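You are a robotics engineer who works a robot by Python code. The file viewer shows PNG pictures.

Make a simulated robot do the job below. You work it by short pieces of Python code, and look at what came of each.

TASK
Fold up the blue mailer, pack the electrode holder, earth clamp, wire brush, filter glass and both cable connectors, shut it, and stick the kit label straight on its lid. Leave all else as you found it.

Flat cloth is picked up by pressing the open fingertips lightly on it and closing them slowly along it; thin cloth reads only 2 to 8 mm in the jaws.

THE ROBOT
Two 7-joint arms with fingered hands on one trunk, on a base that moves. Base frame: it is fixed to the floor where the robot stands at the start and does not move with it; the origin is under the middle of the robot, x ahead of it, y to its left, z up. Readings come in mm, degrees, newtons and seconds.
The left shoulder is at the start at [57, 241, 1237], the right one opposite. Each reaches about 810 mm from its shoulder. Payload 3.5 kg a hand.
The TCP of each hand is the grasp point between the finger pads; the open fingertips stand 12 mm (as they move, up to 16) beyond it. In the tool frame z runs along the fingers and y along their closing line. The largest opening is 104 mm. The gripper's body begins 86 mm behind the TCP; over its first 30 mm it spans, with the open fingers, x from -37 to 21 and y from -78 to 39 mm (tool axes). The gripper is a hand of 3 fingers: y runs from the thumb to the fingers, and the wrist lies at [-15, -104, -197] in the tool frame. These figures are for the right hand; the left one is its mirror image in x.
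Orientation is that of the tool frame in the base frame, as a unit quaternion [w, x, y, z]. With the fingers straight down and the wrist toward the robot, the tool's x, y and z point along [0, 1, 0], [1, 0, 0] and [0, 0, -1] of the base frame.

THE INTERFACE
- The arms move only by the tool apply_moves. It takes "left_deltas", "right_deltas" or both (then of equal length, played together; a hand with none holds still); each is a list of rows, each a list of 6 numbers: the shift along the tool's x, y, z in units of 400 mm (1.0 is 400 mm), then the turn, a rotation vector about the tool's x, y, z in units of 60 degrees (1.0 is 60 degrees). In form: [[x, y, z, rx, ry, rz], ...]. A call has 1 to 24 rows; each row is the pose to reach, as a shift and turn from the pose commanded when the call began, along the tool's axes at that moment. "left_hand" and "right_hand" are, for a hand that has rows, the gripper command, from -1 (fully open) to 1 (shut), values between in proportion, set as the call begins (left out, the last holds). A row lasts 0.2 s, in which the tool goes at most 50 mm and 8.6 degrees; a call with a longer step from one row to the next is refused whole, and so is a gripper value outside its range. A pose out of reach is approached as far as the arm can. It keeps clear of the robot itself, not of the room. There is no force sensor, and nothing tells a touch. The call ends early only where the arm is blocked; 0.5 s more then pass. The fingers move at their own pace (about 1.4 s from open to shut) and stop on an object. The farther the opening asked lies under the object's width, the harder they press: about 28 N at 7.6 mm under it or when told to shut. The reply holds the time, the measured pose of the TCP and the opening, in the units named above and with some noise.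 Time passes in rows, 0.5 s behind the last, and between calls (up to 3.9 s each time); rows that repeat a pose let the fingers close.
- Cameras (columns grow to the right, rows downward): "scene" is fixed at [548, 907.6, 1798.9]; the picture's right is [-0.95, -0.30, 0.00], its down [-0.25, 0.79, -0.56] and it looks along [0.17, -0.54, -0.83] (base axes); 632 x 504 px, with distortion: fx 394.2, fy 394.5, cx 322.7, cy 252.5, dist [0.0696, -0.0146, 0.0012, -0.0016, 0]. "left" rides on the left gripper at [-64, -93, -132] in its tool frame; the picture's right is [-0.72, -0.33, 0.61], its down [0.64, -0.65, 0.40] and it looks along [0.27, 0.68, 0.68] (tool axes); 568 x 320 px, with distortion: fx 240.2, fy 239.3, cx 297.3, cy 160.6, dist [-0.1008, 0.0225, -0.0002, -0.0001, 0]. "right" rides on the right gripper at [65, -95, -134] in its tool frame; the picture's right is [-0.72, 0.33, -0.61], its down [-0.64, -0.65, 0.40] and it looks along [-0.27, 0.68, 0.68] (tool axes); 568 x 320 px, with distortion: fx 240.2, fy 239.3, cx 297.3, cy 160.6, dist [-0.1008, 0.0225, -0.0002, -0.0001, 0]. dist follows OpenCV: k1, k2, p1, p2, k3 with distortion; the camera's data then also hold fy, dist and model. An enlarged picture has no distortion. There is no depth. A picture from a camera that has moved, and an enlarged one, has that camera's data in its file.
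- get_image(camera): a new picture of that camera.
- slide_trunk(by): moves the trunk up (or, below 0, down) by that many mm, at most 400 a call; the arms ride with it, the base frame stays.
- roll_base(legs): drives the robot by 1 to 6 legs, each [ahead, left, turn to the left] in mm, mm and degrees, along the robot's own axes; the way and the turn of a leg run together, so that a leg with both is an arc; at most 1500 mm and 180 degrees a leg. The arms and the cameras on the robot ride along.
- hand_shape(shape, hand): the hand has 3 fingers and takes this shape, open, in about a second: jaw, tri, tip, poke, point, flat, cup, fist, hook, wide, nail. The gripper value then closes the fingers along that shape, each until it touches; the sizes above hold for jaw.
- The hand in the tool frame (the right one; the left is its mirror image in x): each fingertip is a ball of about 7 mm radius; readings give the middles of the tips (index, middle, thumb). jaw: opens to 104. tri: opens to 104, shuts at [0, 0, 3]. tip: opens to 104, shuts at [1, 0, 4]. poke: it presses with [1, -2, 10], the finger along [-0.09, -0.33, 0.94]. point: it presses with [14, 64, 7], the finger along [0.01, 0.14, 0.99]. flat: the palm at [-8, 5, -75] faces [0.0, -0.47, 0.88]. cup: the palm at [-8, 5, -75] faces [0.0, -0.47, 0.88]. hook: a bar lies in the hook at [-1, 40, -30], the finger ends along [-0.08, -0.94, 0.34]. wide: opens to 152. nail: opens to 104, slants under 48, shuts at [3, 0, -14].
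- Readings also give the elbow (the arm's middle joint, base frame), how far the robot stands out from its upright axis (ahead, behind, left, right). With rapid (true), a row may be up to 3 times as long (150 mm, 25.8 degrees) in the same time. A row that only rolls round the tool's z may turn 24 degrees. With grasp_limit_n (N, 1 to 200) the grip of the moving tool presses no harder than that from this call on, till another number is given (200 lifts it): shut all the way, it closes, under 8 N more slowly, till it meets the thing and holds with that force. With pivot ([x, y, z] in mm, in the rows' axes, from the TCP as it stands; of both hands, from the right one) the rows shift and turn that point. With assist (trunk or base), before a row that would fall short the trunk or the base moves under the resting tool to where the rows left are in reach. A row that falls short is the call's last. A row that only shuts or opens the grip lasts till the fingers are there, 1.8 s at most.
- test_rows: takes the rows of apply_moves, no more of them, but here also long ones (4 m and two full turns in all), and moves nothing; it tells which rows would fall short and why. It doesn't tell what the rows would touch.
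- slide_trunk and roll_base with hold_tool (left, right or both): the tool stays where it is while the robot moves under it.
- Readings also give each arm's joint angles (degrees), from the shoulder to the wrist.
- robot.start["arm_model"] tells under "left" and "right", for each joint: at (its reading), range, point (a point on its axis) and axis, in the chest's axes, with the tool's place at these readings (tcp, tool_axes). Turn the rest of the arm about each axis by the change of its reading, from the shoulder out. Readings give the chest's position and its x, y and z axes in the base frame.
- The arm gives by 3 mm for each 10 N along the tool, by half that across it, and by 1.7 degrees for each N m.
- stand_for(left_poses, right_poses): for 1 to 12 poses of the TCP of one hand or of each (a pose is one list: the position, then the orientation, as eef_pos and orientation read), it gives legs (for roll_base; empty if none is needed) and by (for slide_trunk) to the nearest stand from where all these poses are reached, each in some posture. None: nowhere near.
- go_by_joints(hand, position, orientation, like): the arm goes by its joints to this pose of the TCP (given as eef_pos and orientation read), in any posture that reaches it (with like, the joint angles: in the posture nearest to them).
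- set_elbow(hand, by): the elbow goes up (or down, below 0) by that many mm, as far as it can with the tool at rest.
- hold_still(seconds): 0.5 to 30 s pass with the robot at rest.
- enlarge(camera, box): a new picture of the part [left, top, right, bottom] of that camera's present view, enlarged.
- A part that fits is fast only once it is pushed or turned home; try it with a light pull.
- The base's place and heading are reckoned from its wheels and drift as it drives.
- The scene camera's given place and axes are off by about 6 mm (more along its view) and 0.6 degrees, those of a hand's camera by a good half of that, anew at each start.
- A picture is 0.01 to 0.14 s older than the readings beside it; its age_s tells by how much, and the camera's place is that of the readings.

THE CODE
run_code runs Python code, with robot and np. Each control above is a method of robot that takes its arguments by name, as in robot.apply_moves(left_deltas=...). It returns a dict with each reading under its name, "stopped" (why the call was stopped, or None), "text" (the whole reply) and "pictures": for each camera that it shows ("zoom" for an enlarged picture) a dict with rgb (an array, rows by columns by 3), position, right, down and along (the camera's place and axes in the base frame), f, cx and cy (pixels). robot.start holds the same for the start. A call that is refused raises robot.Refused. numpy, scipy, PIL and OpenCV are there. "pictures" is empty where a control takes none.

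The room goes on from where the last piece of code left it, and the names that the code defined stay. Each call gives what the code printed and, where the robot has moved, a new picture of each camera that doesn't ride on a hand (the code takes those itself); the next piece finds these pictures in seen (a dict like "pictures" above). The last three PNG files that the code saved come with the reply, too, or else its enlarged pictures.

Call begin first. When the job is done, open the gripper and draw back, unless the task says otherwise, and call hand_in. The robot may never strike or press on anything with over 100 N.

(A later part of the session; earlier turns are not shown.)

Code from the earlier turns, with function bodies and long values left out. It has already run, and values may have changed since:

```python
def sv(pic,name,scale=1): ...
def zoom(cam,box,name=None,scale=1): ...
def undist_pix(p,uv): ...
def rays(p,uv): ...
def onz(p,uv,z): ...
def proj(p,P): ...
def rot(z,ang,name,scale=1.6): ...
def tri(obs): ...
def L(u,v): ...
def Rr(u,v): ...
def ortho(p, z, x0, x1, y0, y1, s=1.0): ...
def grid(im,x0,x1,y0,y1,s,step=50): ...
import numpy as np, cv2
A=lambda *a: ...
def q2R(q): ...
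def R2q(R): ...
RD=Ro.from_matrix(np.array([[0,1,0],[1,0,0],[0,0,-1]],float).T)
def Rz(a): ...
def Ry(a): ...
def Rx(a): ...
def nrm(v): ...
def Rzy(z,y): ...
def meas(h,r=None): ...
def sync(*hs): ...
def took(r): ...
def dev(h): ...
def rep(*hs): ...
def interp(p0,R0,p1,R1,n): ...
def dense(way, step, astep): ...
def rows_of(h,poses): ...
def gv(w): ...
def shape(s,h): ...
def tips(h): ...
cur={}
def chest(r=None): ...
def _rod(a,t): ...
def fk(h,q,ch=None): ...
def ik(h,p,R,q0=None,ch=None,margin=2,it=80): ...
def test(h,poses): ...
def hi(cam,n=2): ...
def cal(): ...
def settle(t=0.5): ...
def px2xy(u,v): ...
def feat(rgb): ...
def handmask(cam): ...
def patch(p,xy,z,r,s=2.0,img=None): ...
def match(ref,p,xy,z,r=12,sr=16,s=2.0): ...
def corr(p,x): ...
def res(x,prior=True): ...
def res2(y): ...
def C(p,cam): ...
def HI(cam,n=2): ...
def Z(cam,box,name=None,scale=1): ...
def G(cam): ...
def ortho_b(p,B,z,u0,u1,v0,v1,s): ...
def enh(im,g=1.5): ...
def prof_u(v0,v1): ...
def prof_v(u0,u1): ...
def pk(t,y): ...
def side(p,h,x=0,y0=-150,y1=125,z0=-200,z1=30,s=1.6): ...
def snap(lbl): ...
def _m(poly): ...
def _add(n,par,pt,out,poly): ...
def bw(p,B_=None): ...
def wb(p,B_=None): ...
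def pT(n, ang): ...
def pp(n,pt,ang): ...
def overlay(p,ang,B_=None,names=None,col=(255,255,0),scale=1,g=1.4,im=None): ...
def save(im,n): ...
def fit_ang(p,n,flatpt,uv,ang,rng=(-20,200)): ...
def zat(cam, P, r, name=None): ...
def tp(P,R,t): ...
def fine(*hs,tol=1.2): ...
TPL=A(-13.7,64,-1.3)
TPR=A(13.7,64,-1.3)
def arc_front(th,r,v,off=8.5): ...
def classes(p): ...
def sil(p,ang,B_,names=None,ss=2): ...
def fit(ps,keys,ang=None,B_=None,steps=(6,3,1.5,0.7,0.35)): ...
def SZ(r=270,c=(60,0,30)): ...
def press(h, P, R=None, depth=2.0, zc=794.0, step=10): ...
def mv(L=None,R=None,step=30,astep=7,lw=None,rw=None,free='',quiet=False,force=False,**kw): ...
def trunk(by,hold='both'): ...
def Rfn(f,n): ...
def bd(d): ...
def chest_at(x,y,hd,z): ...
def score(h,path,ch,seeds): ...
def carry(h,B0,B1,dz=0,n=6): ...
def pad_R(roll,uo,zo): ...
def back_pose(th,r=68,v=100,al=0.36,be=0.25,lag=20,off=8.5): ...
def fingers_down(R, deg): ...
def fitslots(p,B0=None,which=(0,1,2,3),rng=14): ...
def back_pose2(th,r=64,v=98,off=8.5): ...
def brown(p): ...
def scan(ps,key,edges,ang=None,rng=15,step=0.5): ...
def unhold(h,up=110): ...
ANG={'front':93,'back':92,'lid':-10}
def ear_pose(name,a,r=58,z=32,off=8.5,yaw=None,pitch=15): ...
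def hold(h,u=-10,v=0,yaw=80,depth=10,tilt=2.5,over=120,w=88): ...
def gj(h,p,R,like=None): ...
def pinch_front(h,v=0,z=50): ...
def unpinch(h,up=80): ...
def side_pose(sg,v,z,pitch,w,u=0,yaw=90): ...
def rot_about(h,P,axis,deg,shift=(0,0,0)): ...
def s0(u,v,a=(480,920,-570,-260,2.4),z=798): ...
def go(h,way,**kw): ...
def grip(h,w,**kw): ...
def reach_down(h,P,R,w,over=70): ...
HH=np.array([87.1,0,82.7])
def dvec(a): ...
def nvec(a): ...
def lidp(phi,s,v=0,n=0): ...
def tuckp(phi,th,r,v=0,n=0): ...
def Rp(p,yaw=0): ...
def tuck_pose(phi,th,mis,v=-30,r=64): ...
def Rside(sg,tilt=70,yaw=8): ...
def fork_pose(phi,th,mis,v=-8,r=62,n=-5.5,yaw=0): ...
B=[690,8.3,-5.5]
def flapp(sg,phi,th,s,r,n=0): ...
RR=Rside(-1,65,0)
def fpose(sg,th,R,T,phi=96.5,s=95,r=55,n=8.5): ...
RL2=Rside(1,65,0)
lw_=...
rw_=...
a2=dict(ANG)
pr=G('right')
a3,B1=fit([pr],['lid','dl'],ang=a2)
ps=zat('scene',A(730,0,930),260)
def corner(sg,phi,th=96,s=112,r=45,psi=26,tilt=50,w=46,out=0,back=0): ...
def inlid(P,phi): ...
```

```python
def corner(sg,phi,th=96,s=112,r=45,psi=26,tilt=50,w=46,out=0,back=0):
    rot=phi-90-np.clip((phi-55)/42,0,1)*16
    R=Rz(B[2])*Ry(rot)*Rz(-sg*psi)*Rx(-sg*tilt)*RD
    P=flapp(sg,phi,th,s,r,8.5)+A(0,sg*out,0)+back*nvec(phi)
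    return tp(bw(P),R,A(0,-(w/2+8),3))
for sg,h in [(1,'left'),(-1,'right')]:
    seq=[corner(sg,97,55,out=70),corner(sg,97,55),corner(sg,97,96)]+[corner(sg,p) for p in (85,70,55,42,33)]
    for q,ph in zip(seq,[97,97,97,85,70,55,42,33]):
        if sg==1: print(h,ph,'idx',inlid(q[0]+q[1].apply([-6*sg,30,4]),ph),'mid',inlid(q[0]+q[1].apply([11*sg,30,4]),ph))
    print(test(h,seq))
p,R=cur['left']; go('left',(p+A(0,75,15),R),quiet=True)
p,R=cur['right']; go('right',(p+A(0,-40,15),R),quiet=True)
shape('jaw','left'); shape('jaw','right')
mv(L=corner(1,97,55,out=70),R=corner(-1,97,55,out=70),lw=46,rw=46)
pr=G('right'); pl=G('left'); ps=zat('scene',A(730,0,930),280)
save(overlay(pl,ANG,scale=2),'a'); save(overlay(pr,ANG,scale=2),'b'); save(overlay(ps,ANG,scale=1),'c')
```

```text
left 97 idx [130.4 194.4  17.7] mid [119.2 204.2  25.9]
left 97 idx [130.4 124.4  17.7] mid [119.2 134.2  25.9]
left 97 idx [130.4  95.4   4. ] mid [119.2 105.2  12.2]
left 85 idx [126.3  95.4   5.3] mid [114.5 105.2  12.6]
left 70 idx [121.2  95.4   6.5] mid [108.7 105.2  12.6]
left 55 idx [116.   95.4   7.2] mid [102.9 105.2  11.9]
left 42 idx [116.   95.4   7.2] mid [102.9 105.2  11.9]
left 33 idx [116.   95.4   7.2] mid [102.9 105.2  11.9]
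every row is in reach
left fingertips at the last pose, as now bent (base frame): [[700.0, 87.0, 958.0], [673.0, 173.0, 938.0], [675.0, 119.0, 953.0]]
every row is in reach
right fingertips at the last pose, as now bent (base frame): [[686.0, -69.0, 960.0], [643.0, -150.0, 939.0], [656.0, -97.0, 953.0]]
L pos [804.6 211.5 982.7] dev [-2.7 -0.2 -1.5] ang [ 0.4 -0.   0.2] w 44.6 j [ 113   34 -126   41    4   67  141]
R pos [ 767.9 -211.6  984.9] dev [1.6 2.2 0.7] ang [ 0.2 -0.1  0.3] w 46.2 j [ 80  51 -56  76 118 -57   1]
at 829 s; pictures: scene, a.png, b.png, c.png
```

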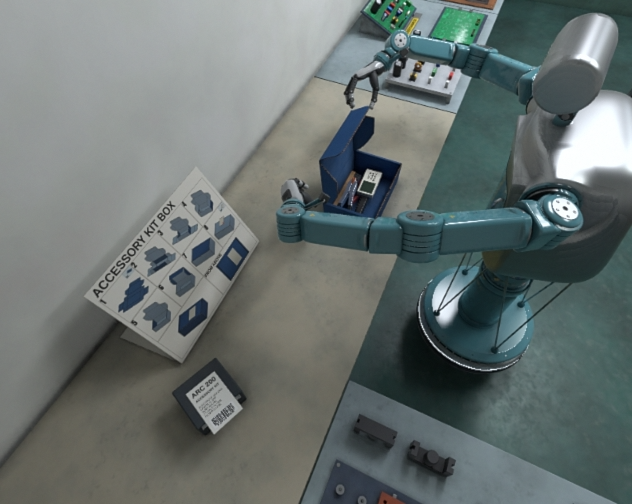

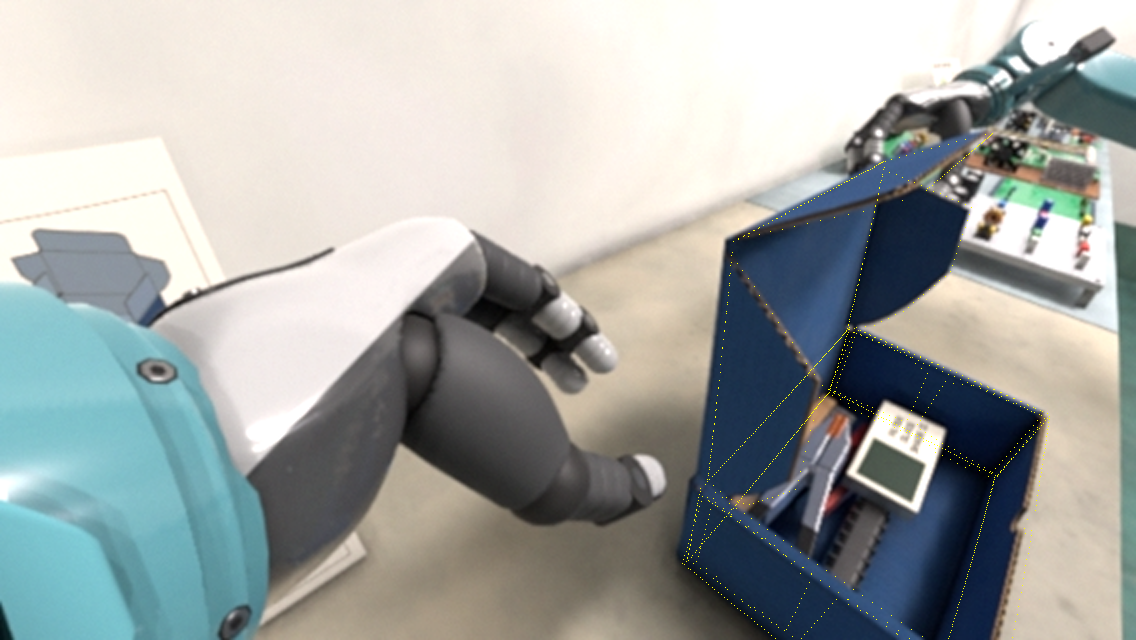

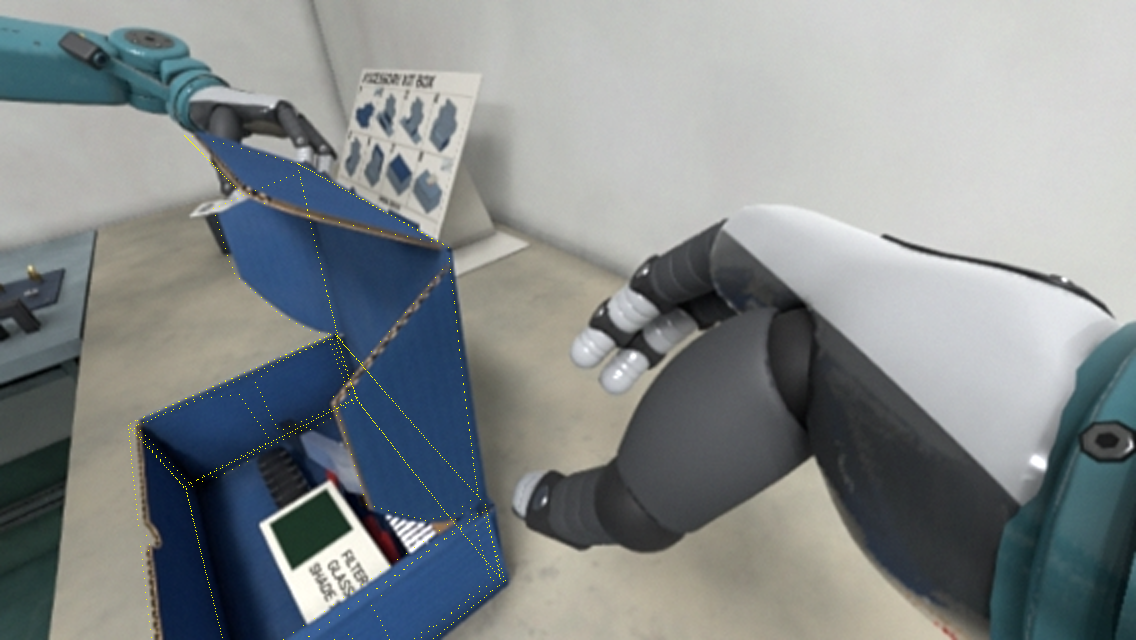

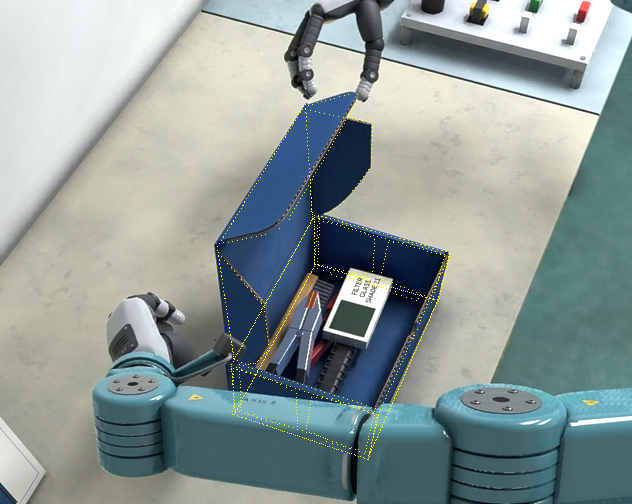

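```python
a3,B1=fit([pl,pr,ps],['x','y','yaw','back','lid','tuck','dl','dr']); print({k:a3[k] for k in ['back','lid','tuck','dl','dr']},B1)
z=zat('right',bw(A(25,105,20)),75)
save(overlay(z,a3,B1,scale=2,g=2.5),'a')
z2=zat('scene',bw(A(25,60,30)),110); save(overlay(z2,a3,B1,scale=2,g=1.8),'b')
```

```text
{'back': 86.7, 'lid': -2.0, 'tuck': 59.9, 'dl': 68.7, 'dr': 68.7} [696.85, 7.6, -6.61]
at 829 s; pictures: a.png, b.png
```

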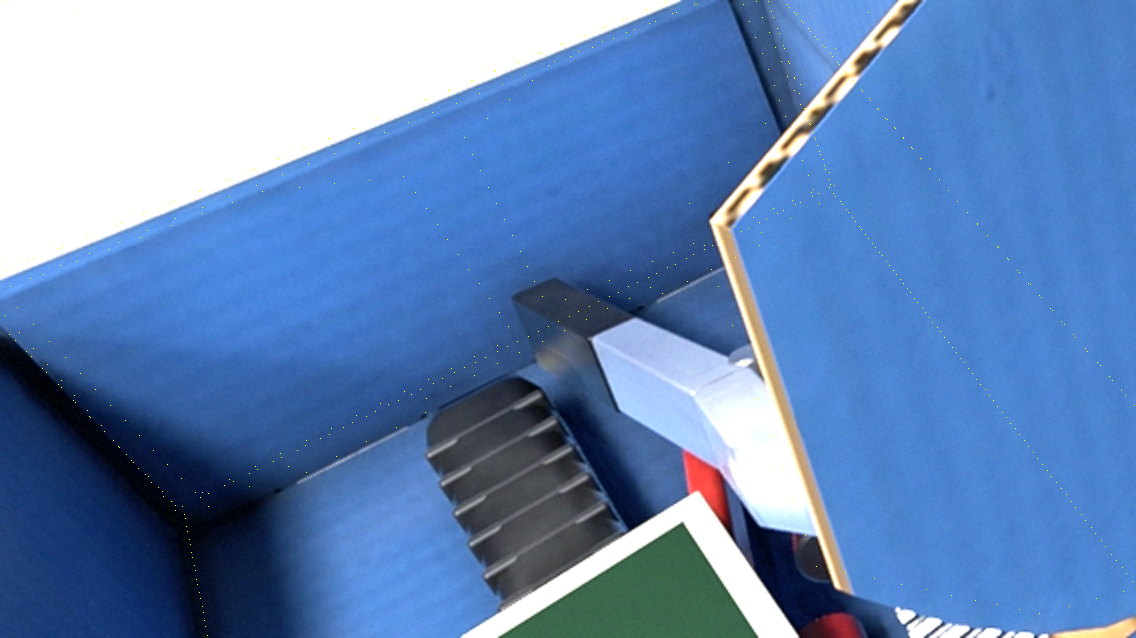

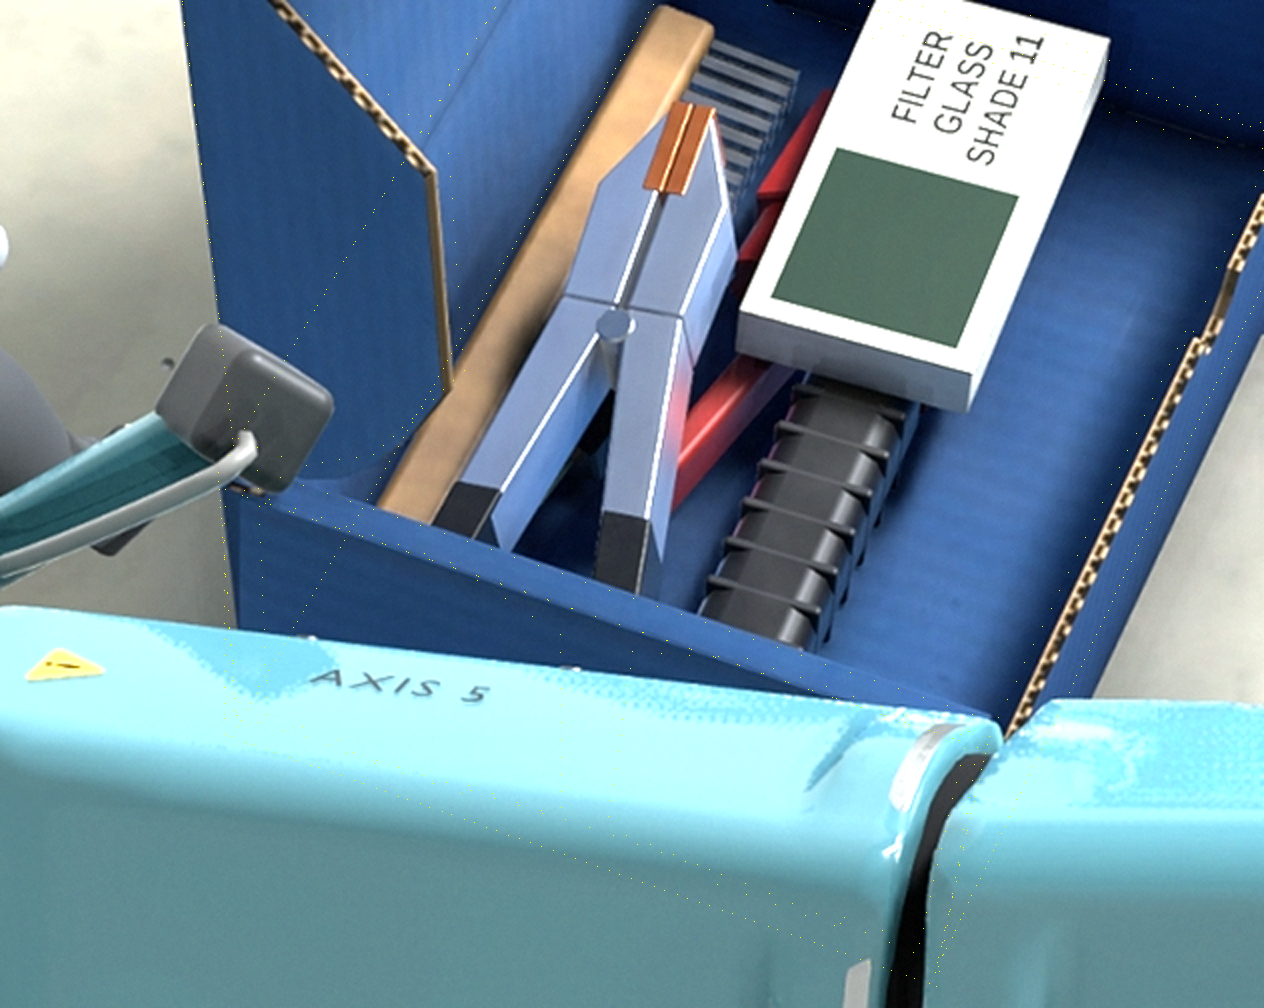

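```python
for o in [[(z,(592/2,338/2)),(z2,(649/2,518/2))],[(z,(637/2,318/2)),(z2,(605/2,513/2))],[(z,(694/2,396/2)),(z2,(681/2,318/2))],[(pl,(839/2,420/2)),(z2,(695/2,103/2))]]:
    P,e=tri(o); print(wb(P),e)
P1=tri([(z,(592/2,338/2)),(z2,(649/2,518/2))])[0]; P0_=tri([(z,(694/2,396/2)),(z2,(681/2,318/2))])[0]
d=nrm(P1-P0_)
ts=np.arange(20,70,0.5); uv=np.array([np.ravel(proj(z,P1+t*d)) for t in ts])
i=np.argmin(np.linalg.norm(uv-A(512/2,297/2),axis=1)); print(ts[i],uv[i]*2,wb(P1+ts[i]*d), wb(P1+45*d))
# wall bottom line seen at v?
for uv_ in [(300,483),(410,427),(660,300),(715,272)]:
    print(wb(onz(z,(uv_[0]/2,uv_[1]/2),783)))
print(wb(onz(z,(538/2,361/2),783)))
```

```text
[19.7 69.1 39.5] [0.3, 0.3]
[29.6 70.1 37.8] [0.5, 0.5]
[31.3 20.2 48.9] [0.2, 0.2]
[ 52.  -47.7  41.8] [1.5, 1.5]
44.5 [513.1 295.4] [  9.6 111.7  31.3] [  9.5 112.2  31.2]
[[-48.5 119.2   3. ]]
[[-24.1 119.    3. ]]
[[ 37.9 118.4   3. ]]
[[ 52.9 118.2   3. ]]
[[  6.5 119.1   3. ]]
at 829 s; pictures: none, as the robot has not moved
```

```python
zl=zat('left',bw(A(20,40,110)),190); zr=zat('right',bw(A(20,-40,110)),190); zs=zat('scene',bw(A(20,0,110)),200)
a3,B1=fit([zl,zr,zs],['x','y','yaw','back','lid','tuck','dl','dr'],ang=a3,B_=[694,8,-6],steps=(2,1,0.5,0.25)); print({k:a3[k] for k in ['back','lid','tuck','dl','dr']},B1)
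save(overlay(zl,a3,B1,scale=2),'a'); save(overlay(zr,a3,B1,scale=2),'b'); save(overlay(zs,a3,B1,scale=2),'c')
```

```text
{'back': 86.7, 'lid': -2.0, 'tuck': 60.6, 'dl': 69.7, 'dr': 69.7} [697.0, 7.0, -6.3]
at 829 s; pictures: a.png, b.png, c.png
```

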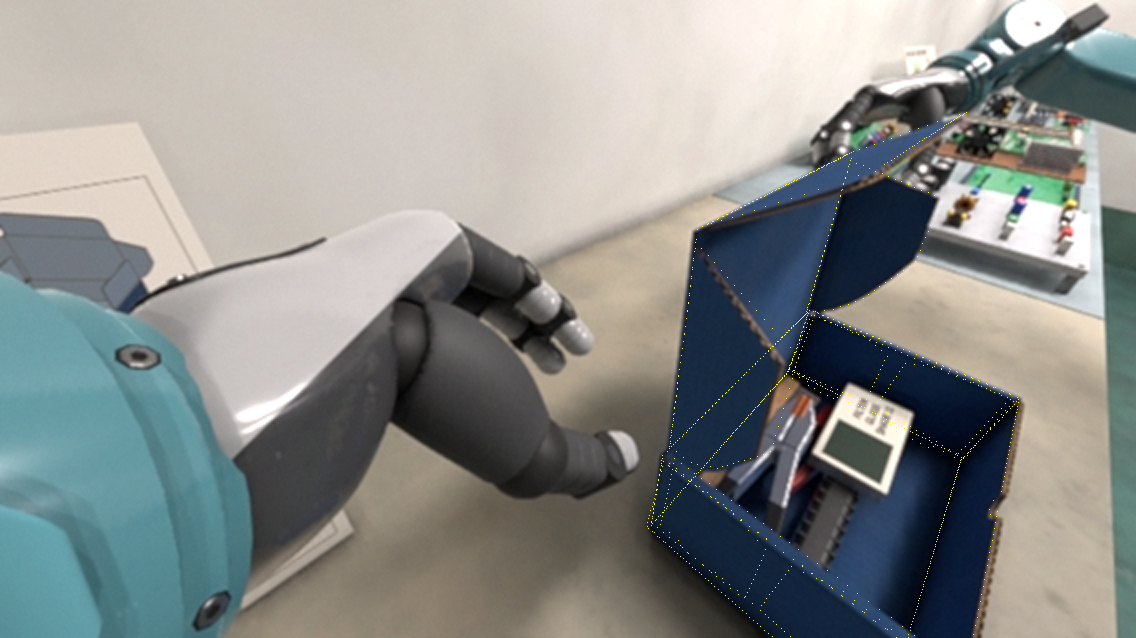

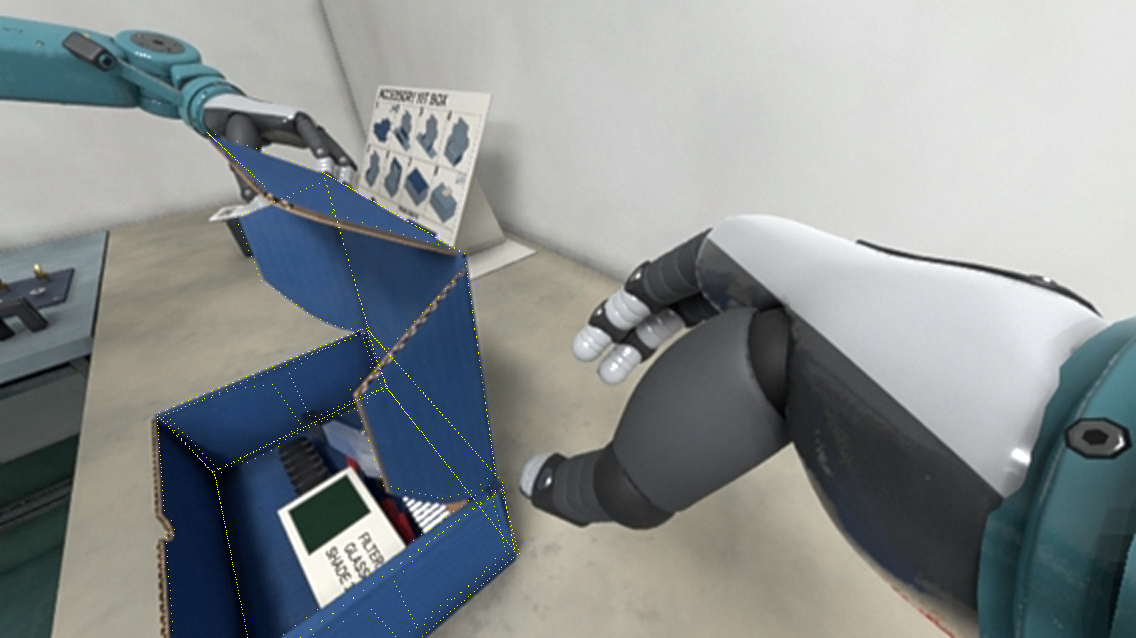

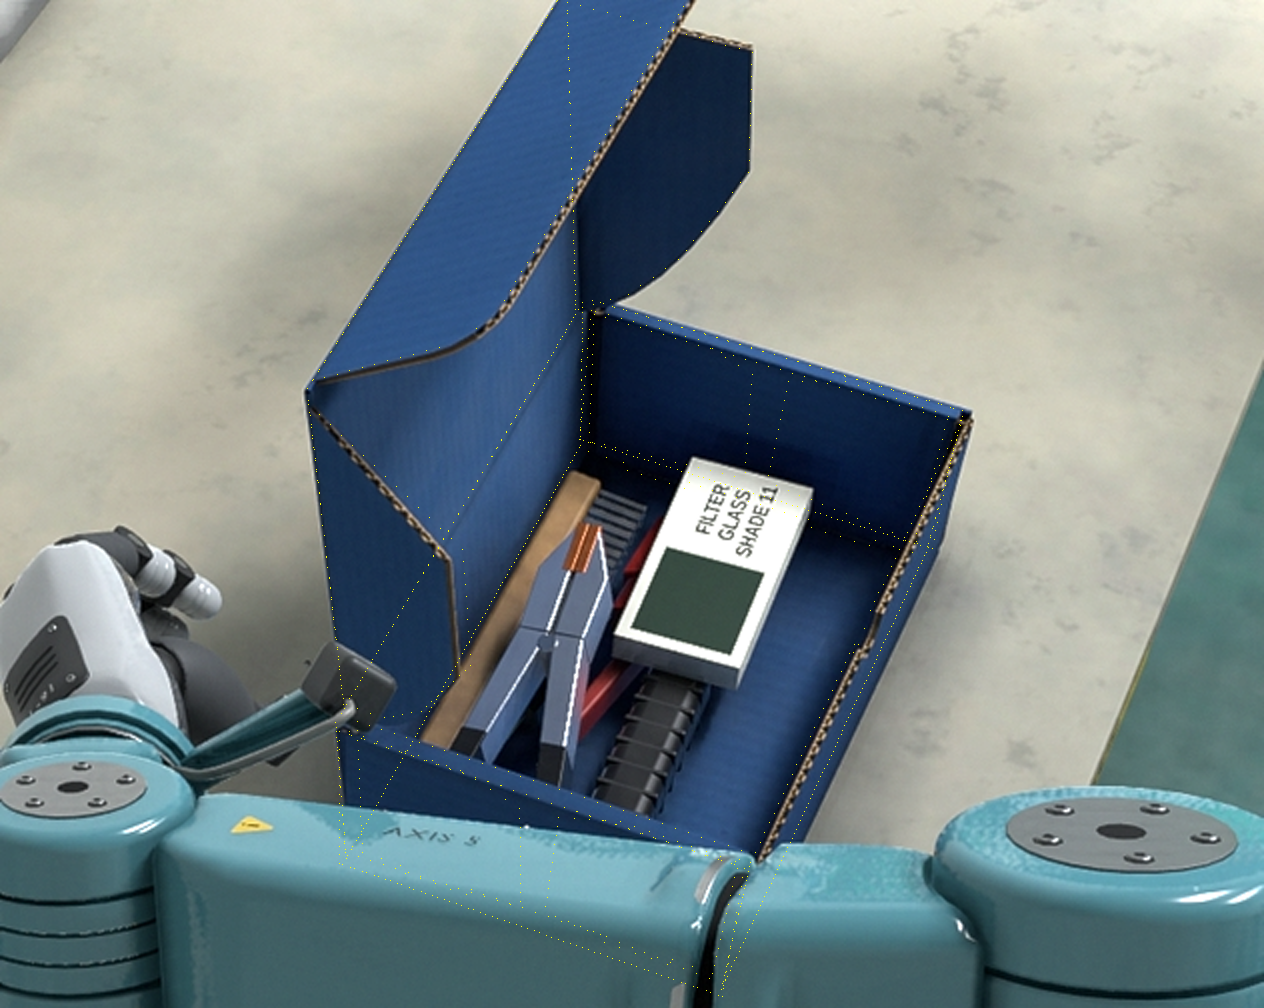

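```python
B=[696,7.2,-6.3]; ANG.update(back=86.7,lid=-2,tuck=61,dl=68,dr=68); HH=np.array([86.1,0,82.7])
sync('left','right')
def both(lst,**kw): return mv(L=[corner(1,*a[0],**a[1]) for a in lst],R=[corner(-1,*a[0],**a[1]) for a in lst],**kw)
both([((96,60),dict(out=15,back=3)),((96,62),dict(back=3))],step=15,quiet=True); sync('left','right')
both([((96,80),dict(back=3)),((94,97),dict(back=2))],step=8)
zl=G('left'); zr=G('right'); zs=zat('scene',bw(A(20,0,110)),240)
a2=dict(ANG); a2.update(dl=96,dr=96,lid=1)
a3,B1=fit([zl,zr,zs],['lid','dl','dr'],ang=a2,steps=(3,1.5,0.7)); print({k:a3[k] for k in ['back','lid','tuck','dl','dr']},B1)
save(overlay(zl,a3,B1,scale=2),'a'); save(overlay(zr,a3,B1,scale=2),'b'); save(overlay(zs,a3,B1,scale=2),'c')
```

```text
L pos [787.2 111.3 984.5] dev [ 0.9 -0.5 -0.3] ang [ 0.2 -0.   0.1] w 46.5 j [ 118   33 -125   63    3   47  143]
R pos [ 760.1 -117.8  983.7] dev [-1.2 -3.2 -1.1] ang [-0.1 -0.5  0.4] w 46.2 j [ 82  46 -63  87 106 -44  17]
{'back': 86.7, 'lid': 2.5, 'tuck': 61.0, 'dl': 95.3, 'dr': 96.8} [696.0, 7.2, -6.3]
at 832 s; pictures: scene, a.png, b.png, c.png
```

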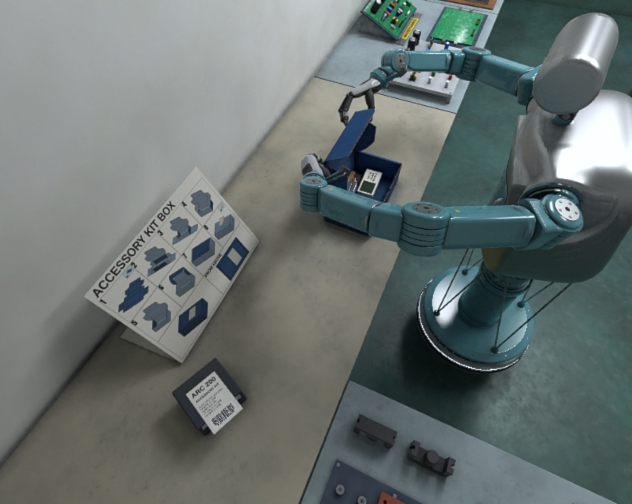

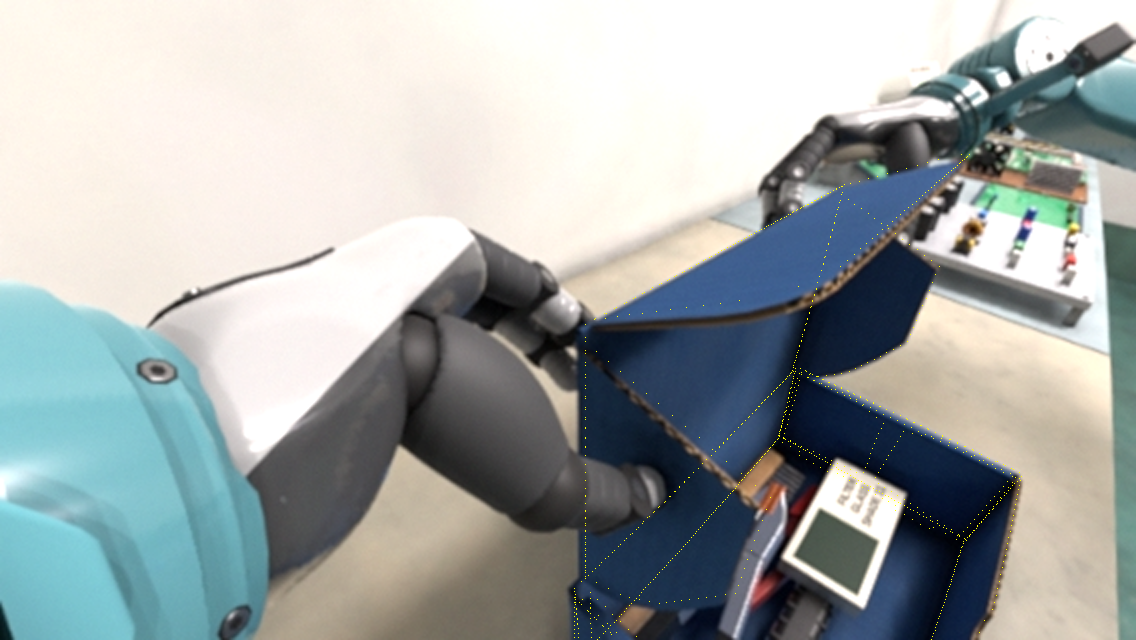

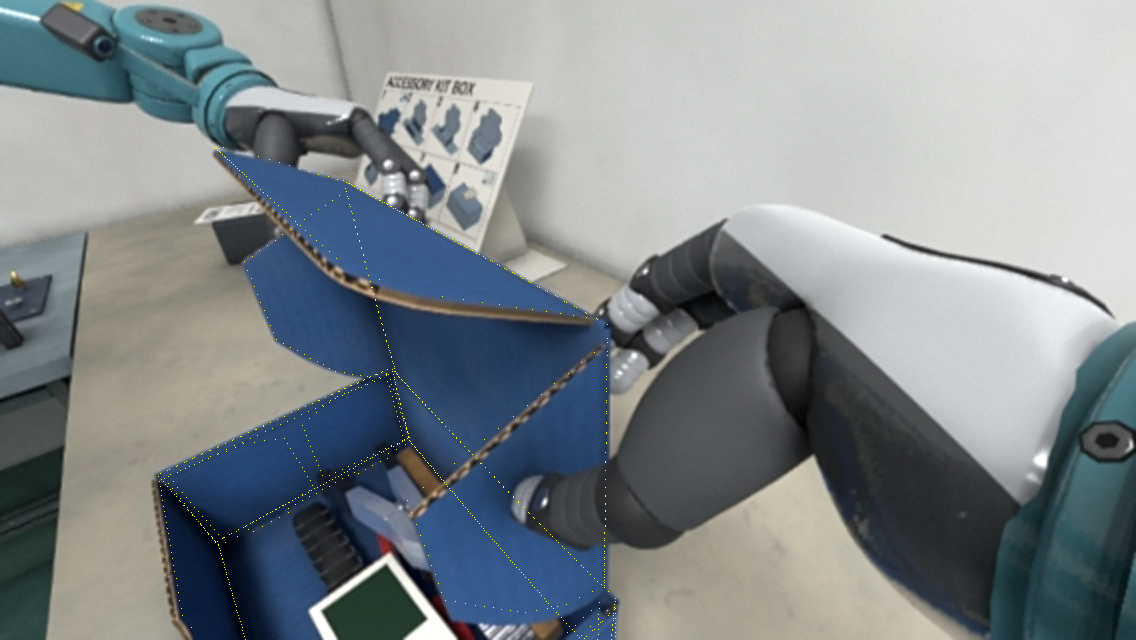

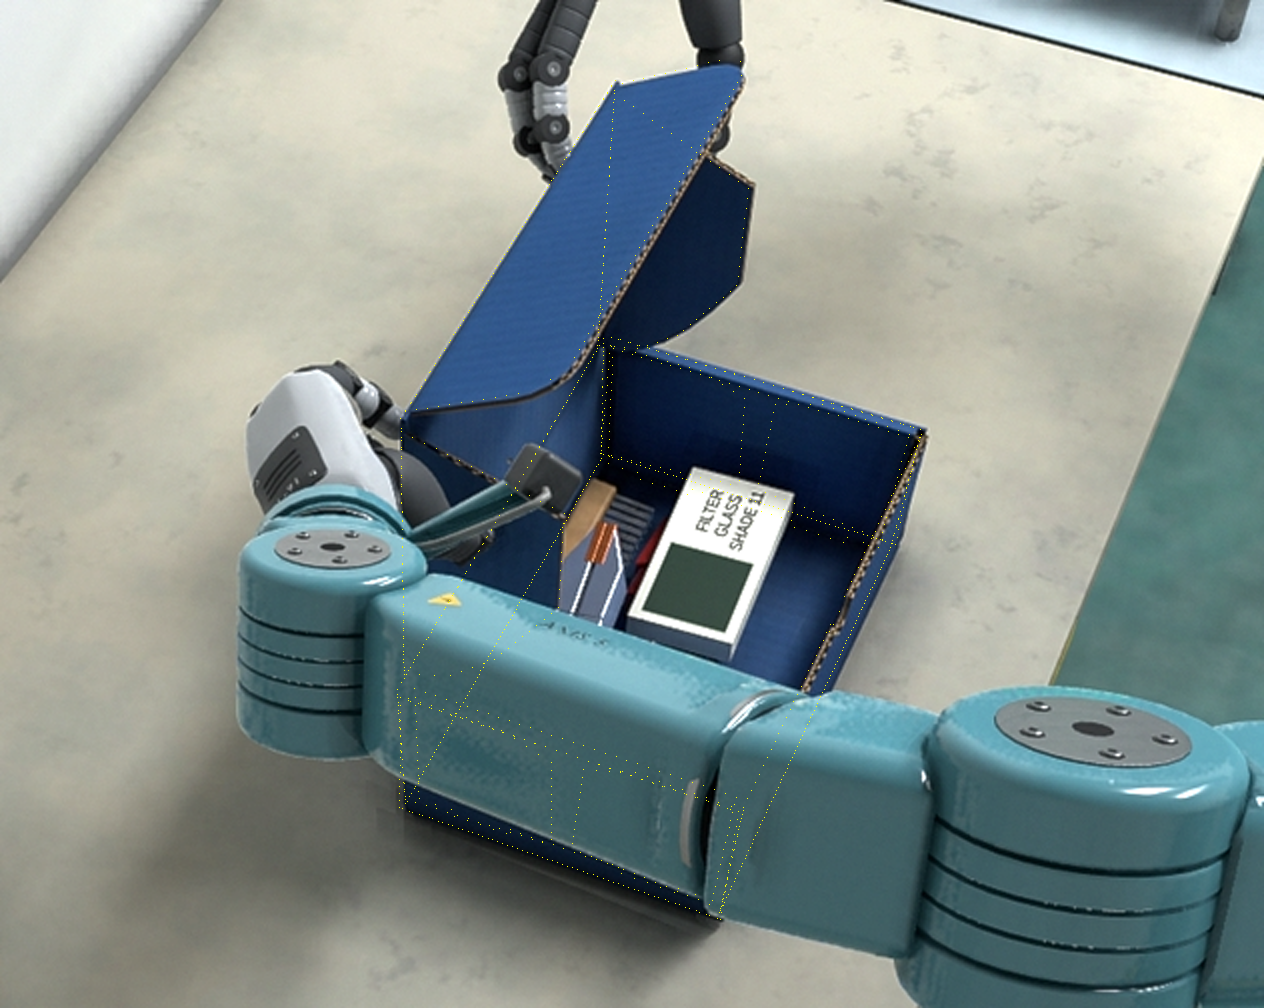

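```python
for ph in (62,42,33):
    q=corner(1,ph); print(ph,'cam',wb(q[0]+q[1].apply([-64,-93,-132])),'body',wb(q[0]+q[1].apply([0,-78,-100])))
both([((p,98),dict(back=2)) for p in (86,78,70,62)],step=7,astep=3)
zl=G('left'); zr=G('right'); zs=zat('scene',bw(A(20,0,110)),240)
a2=dict(ANG); a2.update(dl=96,dr=96,lid=31)
a3,B1=fit([zl,zr,zs],['lid','dl','dr'],ang=a2,steps=(3,1.5,0.7)); print({k:a3[k] for k in ['back','lid','tuck','dl','dr']},B1)
save(overlay(zl,a3,B1,scale=2),'a'); save(overlay(zr,a3,B1,scale=2),'b'); save(overlay(zs,a3,B1,scale=1),'c')
```

```text
62 cam [-100.5  209.4  262.5] body [-47.1 217.8 213.2]
42 cam [-147.6  209.4  193.5] body [-82.  217.8 162.3]
33 cam [-162.1  209.4  155.5] body [-92.4 217.8 135.1]
L pos [728.6 117.7 958.6] dev [1.6 0.1 1.2] ang [ 0.3 -0.2 -0.2] w 46.0 j [ 112   53 -115   94    0   24  120]
R pos [ 701.9 -109.8  956.7] dev [-0.3 -2.5 -0.7] ang [ 0.1 -0.2  0.1] w 46.8 j [ 74  59 -67 112  82 -21  26]
{'back': 86.7, 'lid': 27.3, 'tuck': 61.0, 'dl': 85.5, 'dr': 90.7} [696.0, 7.2, -6.3]
at 835 s; pictures: scene, a.png, b.png, c.png
```

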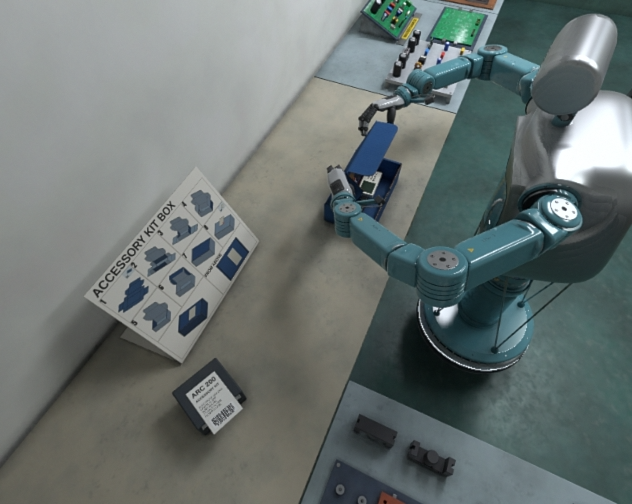

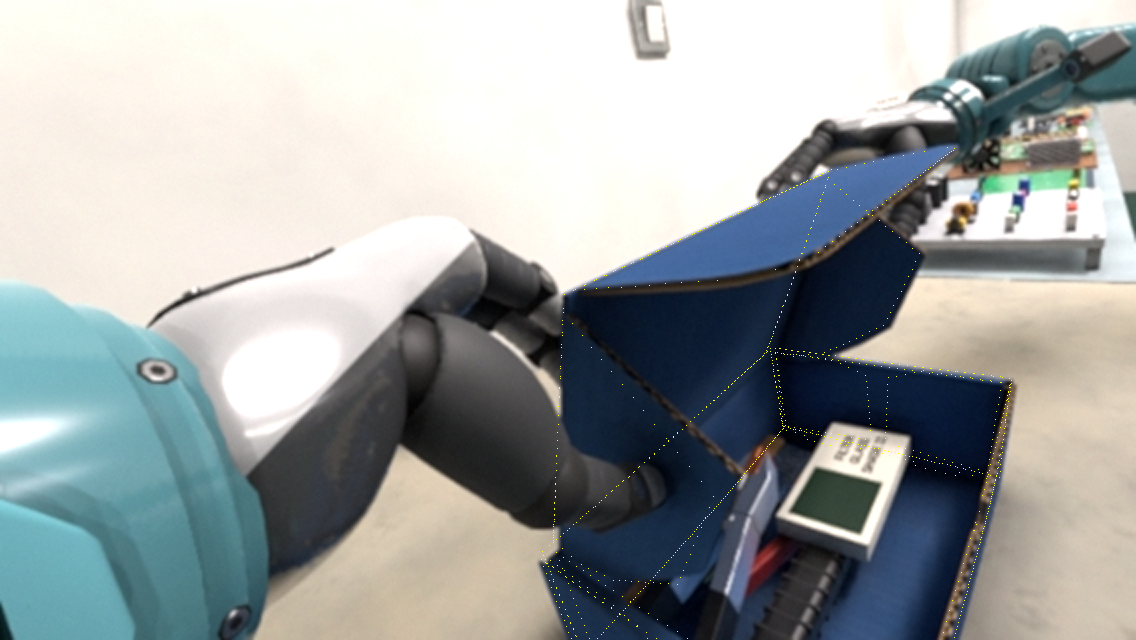

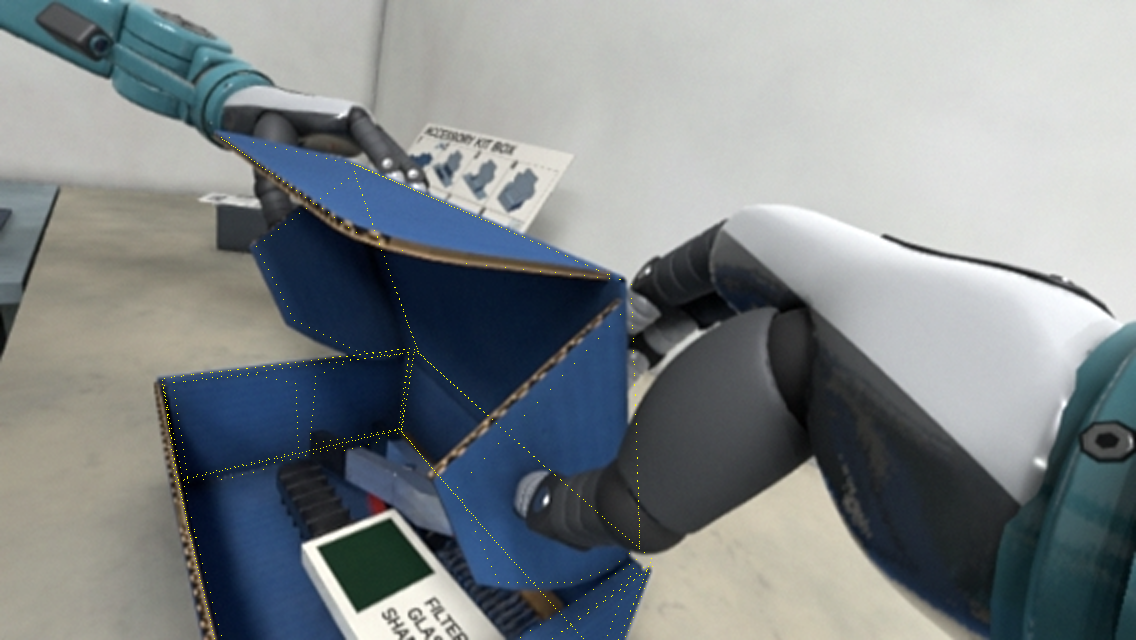

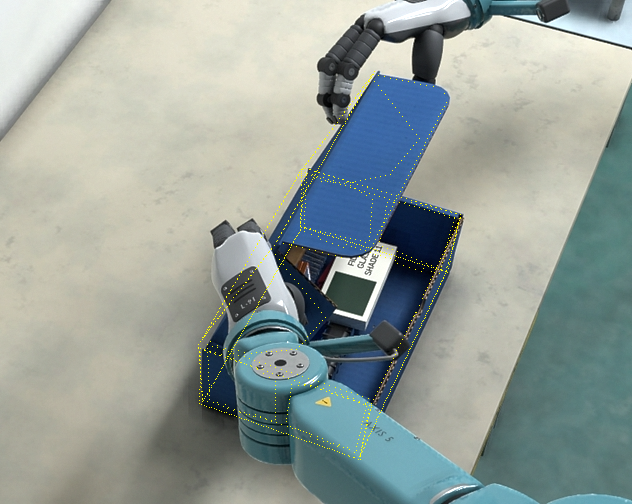

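```python
both([((p,96),dict(back=1)) for p in (54,46,41,36)],step=7,astep=3)
zl=G('left'); zr=G('right'); zs=zat('scene',bw(A(0,0,100)),240)
a2=dict(ANG); a2.update(dl=94,dr=94,lid=55,back=89)
a3,B1=fit([zl,zr,zs],['lid','back','tuck','x','y','yaw'],ang=a2,steps=(3,1.5,0.7)); print({k:a3[k] for k in ['back','lid','tuck','dl','dr']},B1)
save(overlay(zl,a3,B1,scale=2),'a'); save(overlay(zr,a3,B1,scale=2),'b'); save(overlay(zs,a3,B1,scale=1),'c')
```

```text
L pos [691.3 124.1 918.9] dev [-2.   1.2  2. ] ang [ 0.5 -0.  -0.3] w 46.2 j [ 76  62 -82 105   5  18  78]
R pos [ 666.6 -107.4  917.8] dev [-1.6 -2.3  0.9] ang [ 0.  -0.2 -0. ] w 45.7 j [ 43  58 -49 122  38  -8  35]
{'back': 89.0, 'lid': 52.0, 'tuck': 60.3, 'dl': 94.0, 'dr': 94.0} [692.3, 8.7, -6.3]
at 837 s; pictures: scene, a.png, b.png, c.png
```

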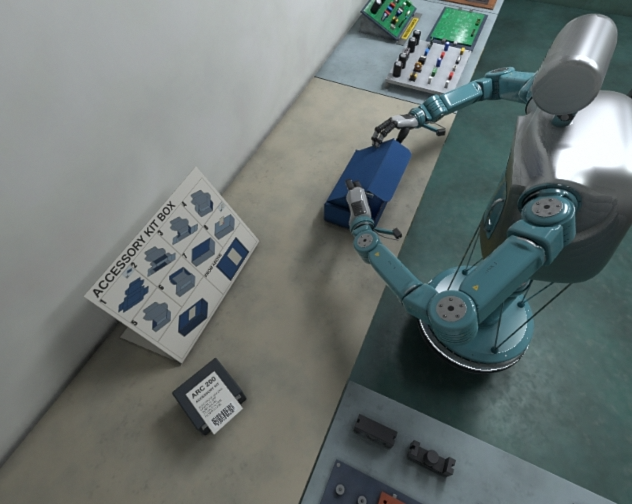

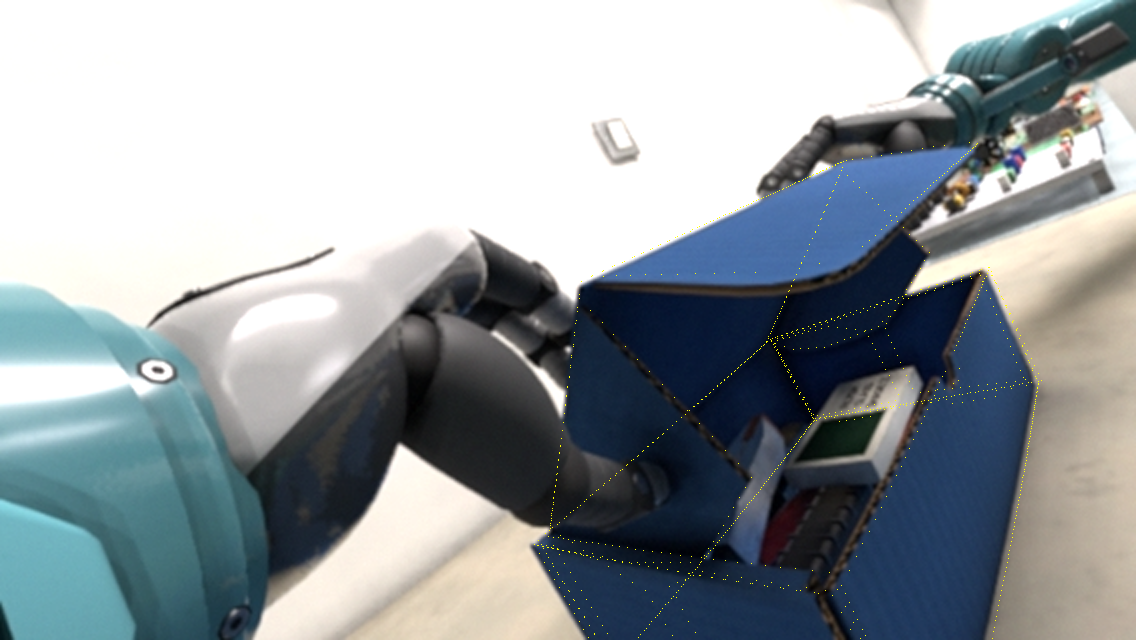

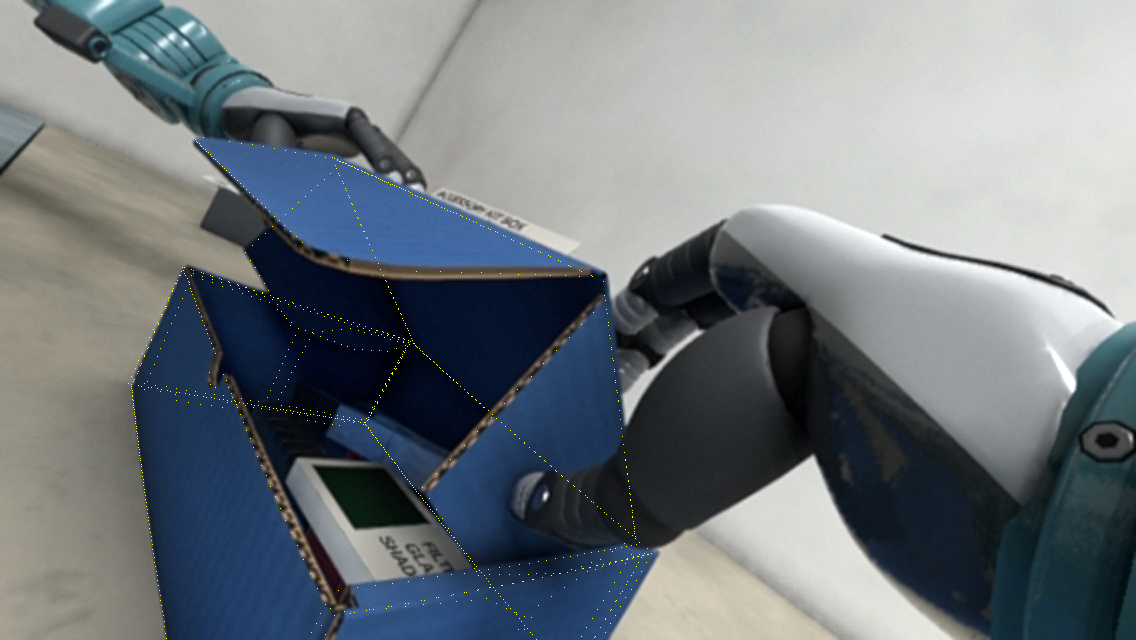

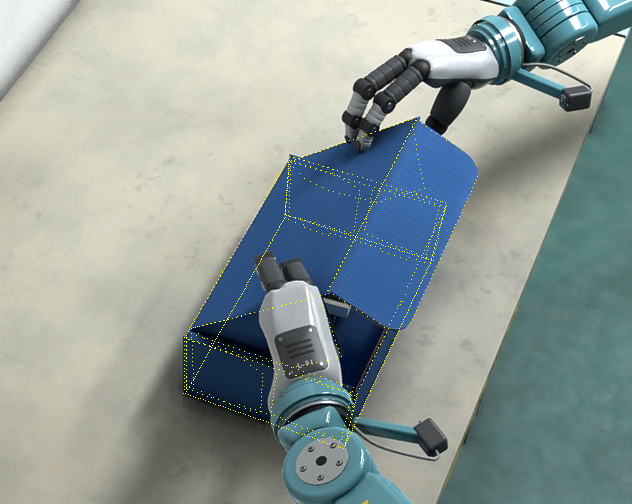

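```python
go('right',[corner(-1,37,88,back=4),corner(-1,38,88,back=12,out=25),corner(-1,40,88,back=35,out=80)],step=10,quiet=True)
go('left',[corner(1,37,88,back=3),corner(1,39,88,back=8,out=3)],step=4)
settle(1.0)
zl=G('left'); zr=G('right'); zs=zat('scene',bw(A(0,0,100)),240)
a2=dict(a3); a2.update(dl=90,dr=90)
a4,B2=fit([zl,zr,zs],['lid','back','tuck','x','y','yaw'],ang=a2,B_=B1,steps=(3,1.5,0.7)); print({k:a4[k] for k in ['back','lid','tuck','dl','dr']},B2)
save(overlay(zl,a4,B2,scale=2),'a'); save(overlay(zr,a4,B2,scale=2),'b'); save(overlay(zs,a4,B2,scale=2),'c')
```

```text
L pos [700.8 133.4 929.6] dev [-1.5  2.1  1.3] ang [ 0.1  0.  -0.3] w 45.1 j [ 82  62 -88 103   4  20  86]
{'back': 89.0, 'lid': 45.3, 'tuck': 59.4, 'dl': 90.0, 'dr': 90.0} [693.8, 8.7, -6.3]
at 843 s; pictures: scene, a.png, b.png, c.png
```

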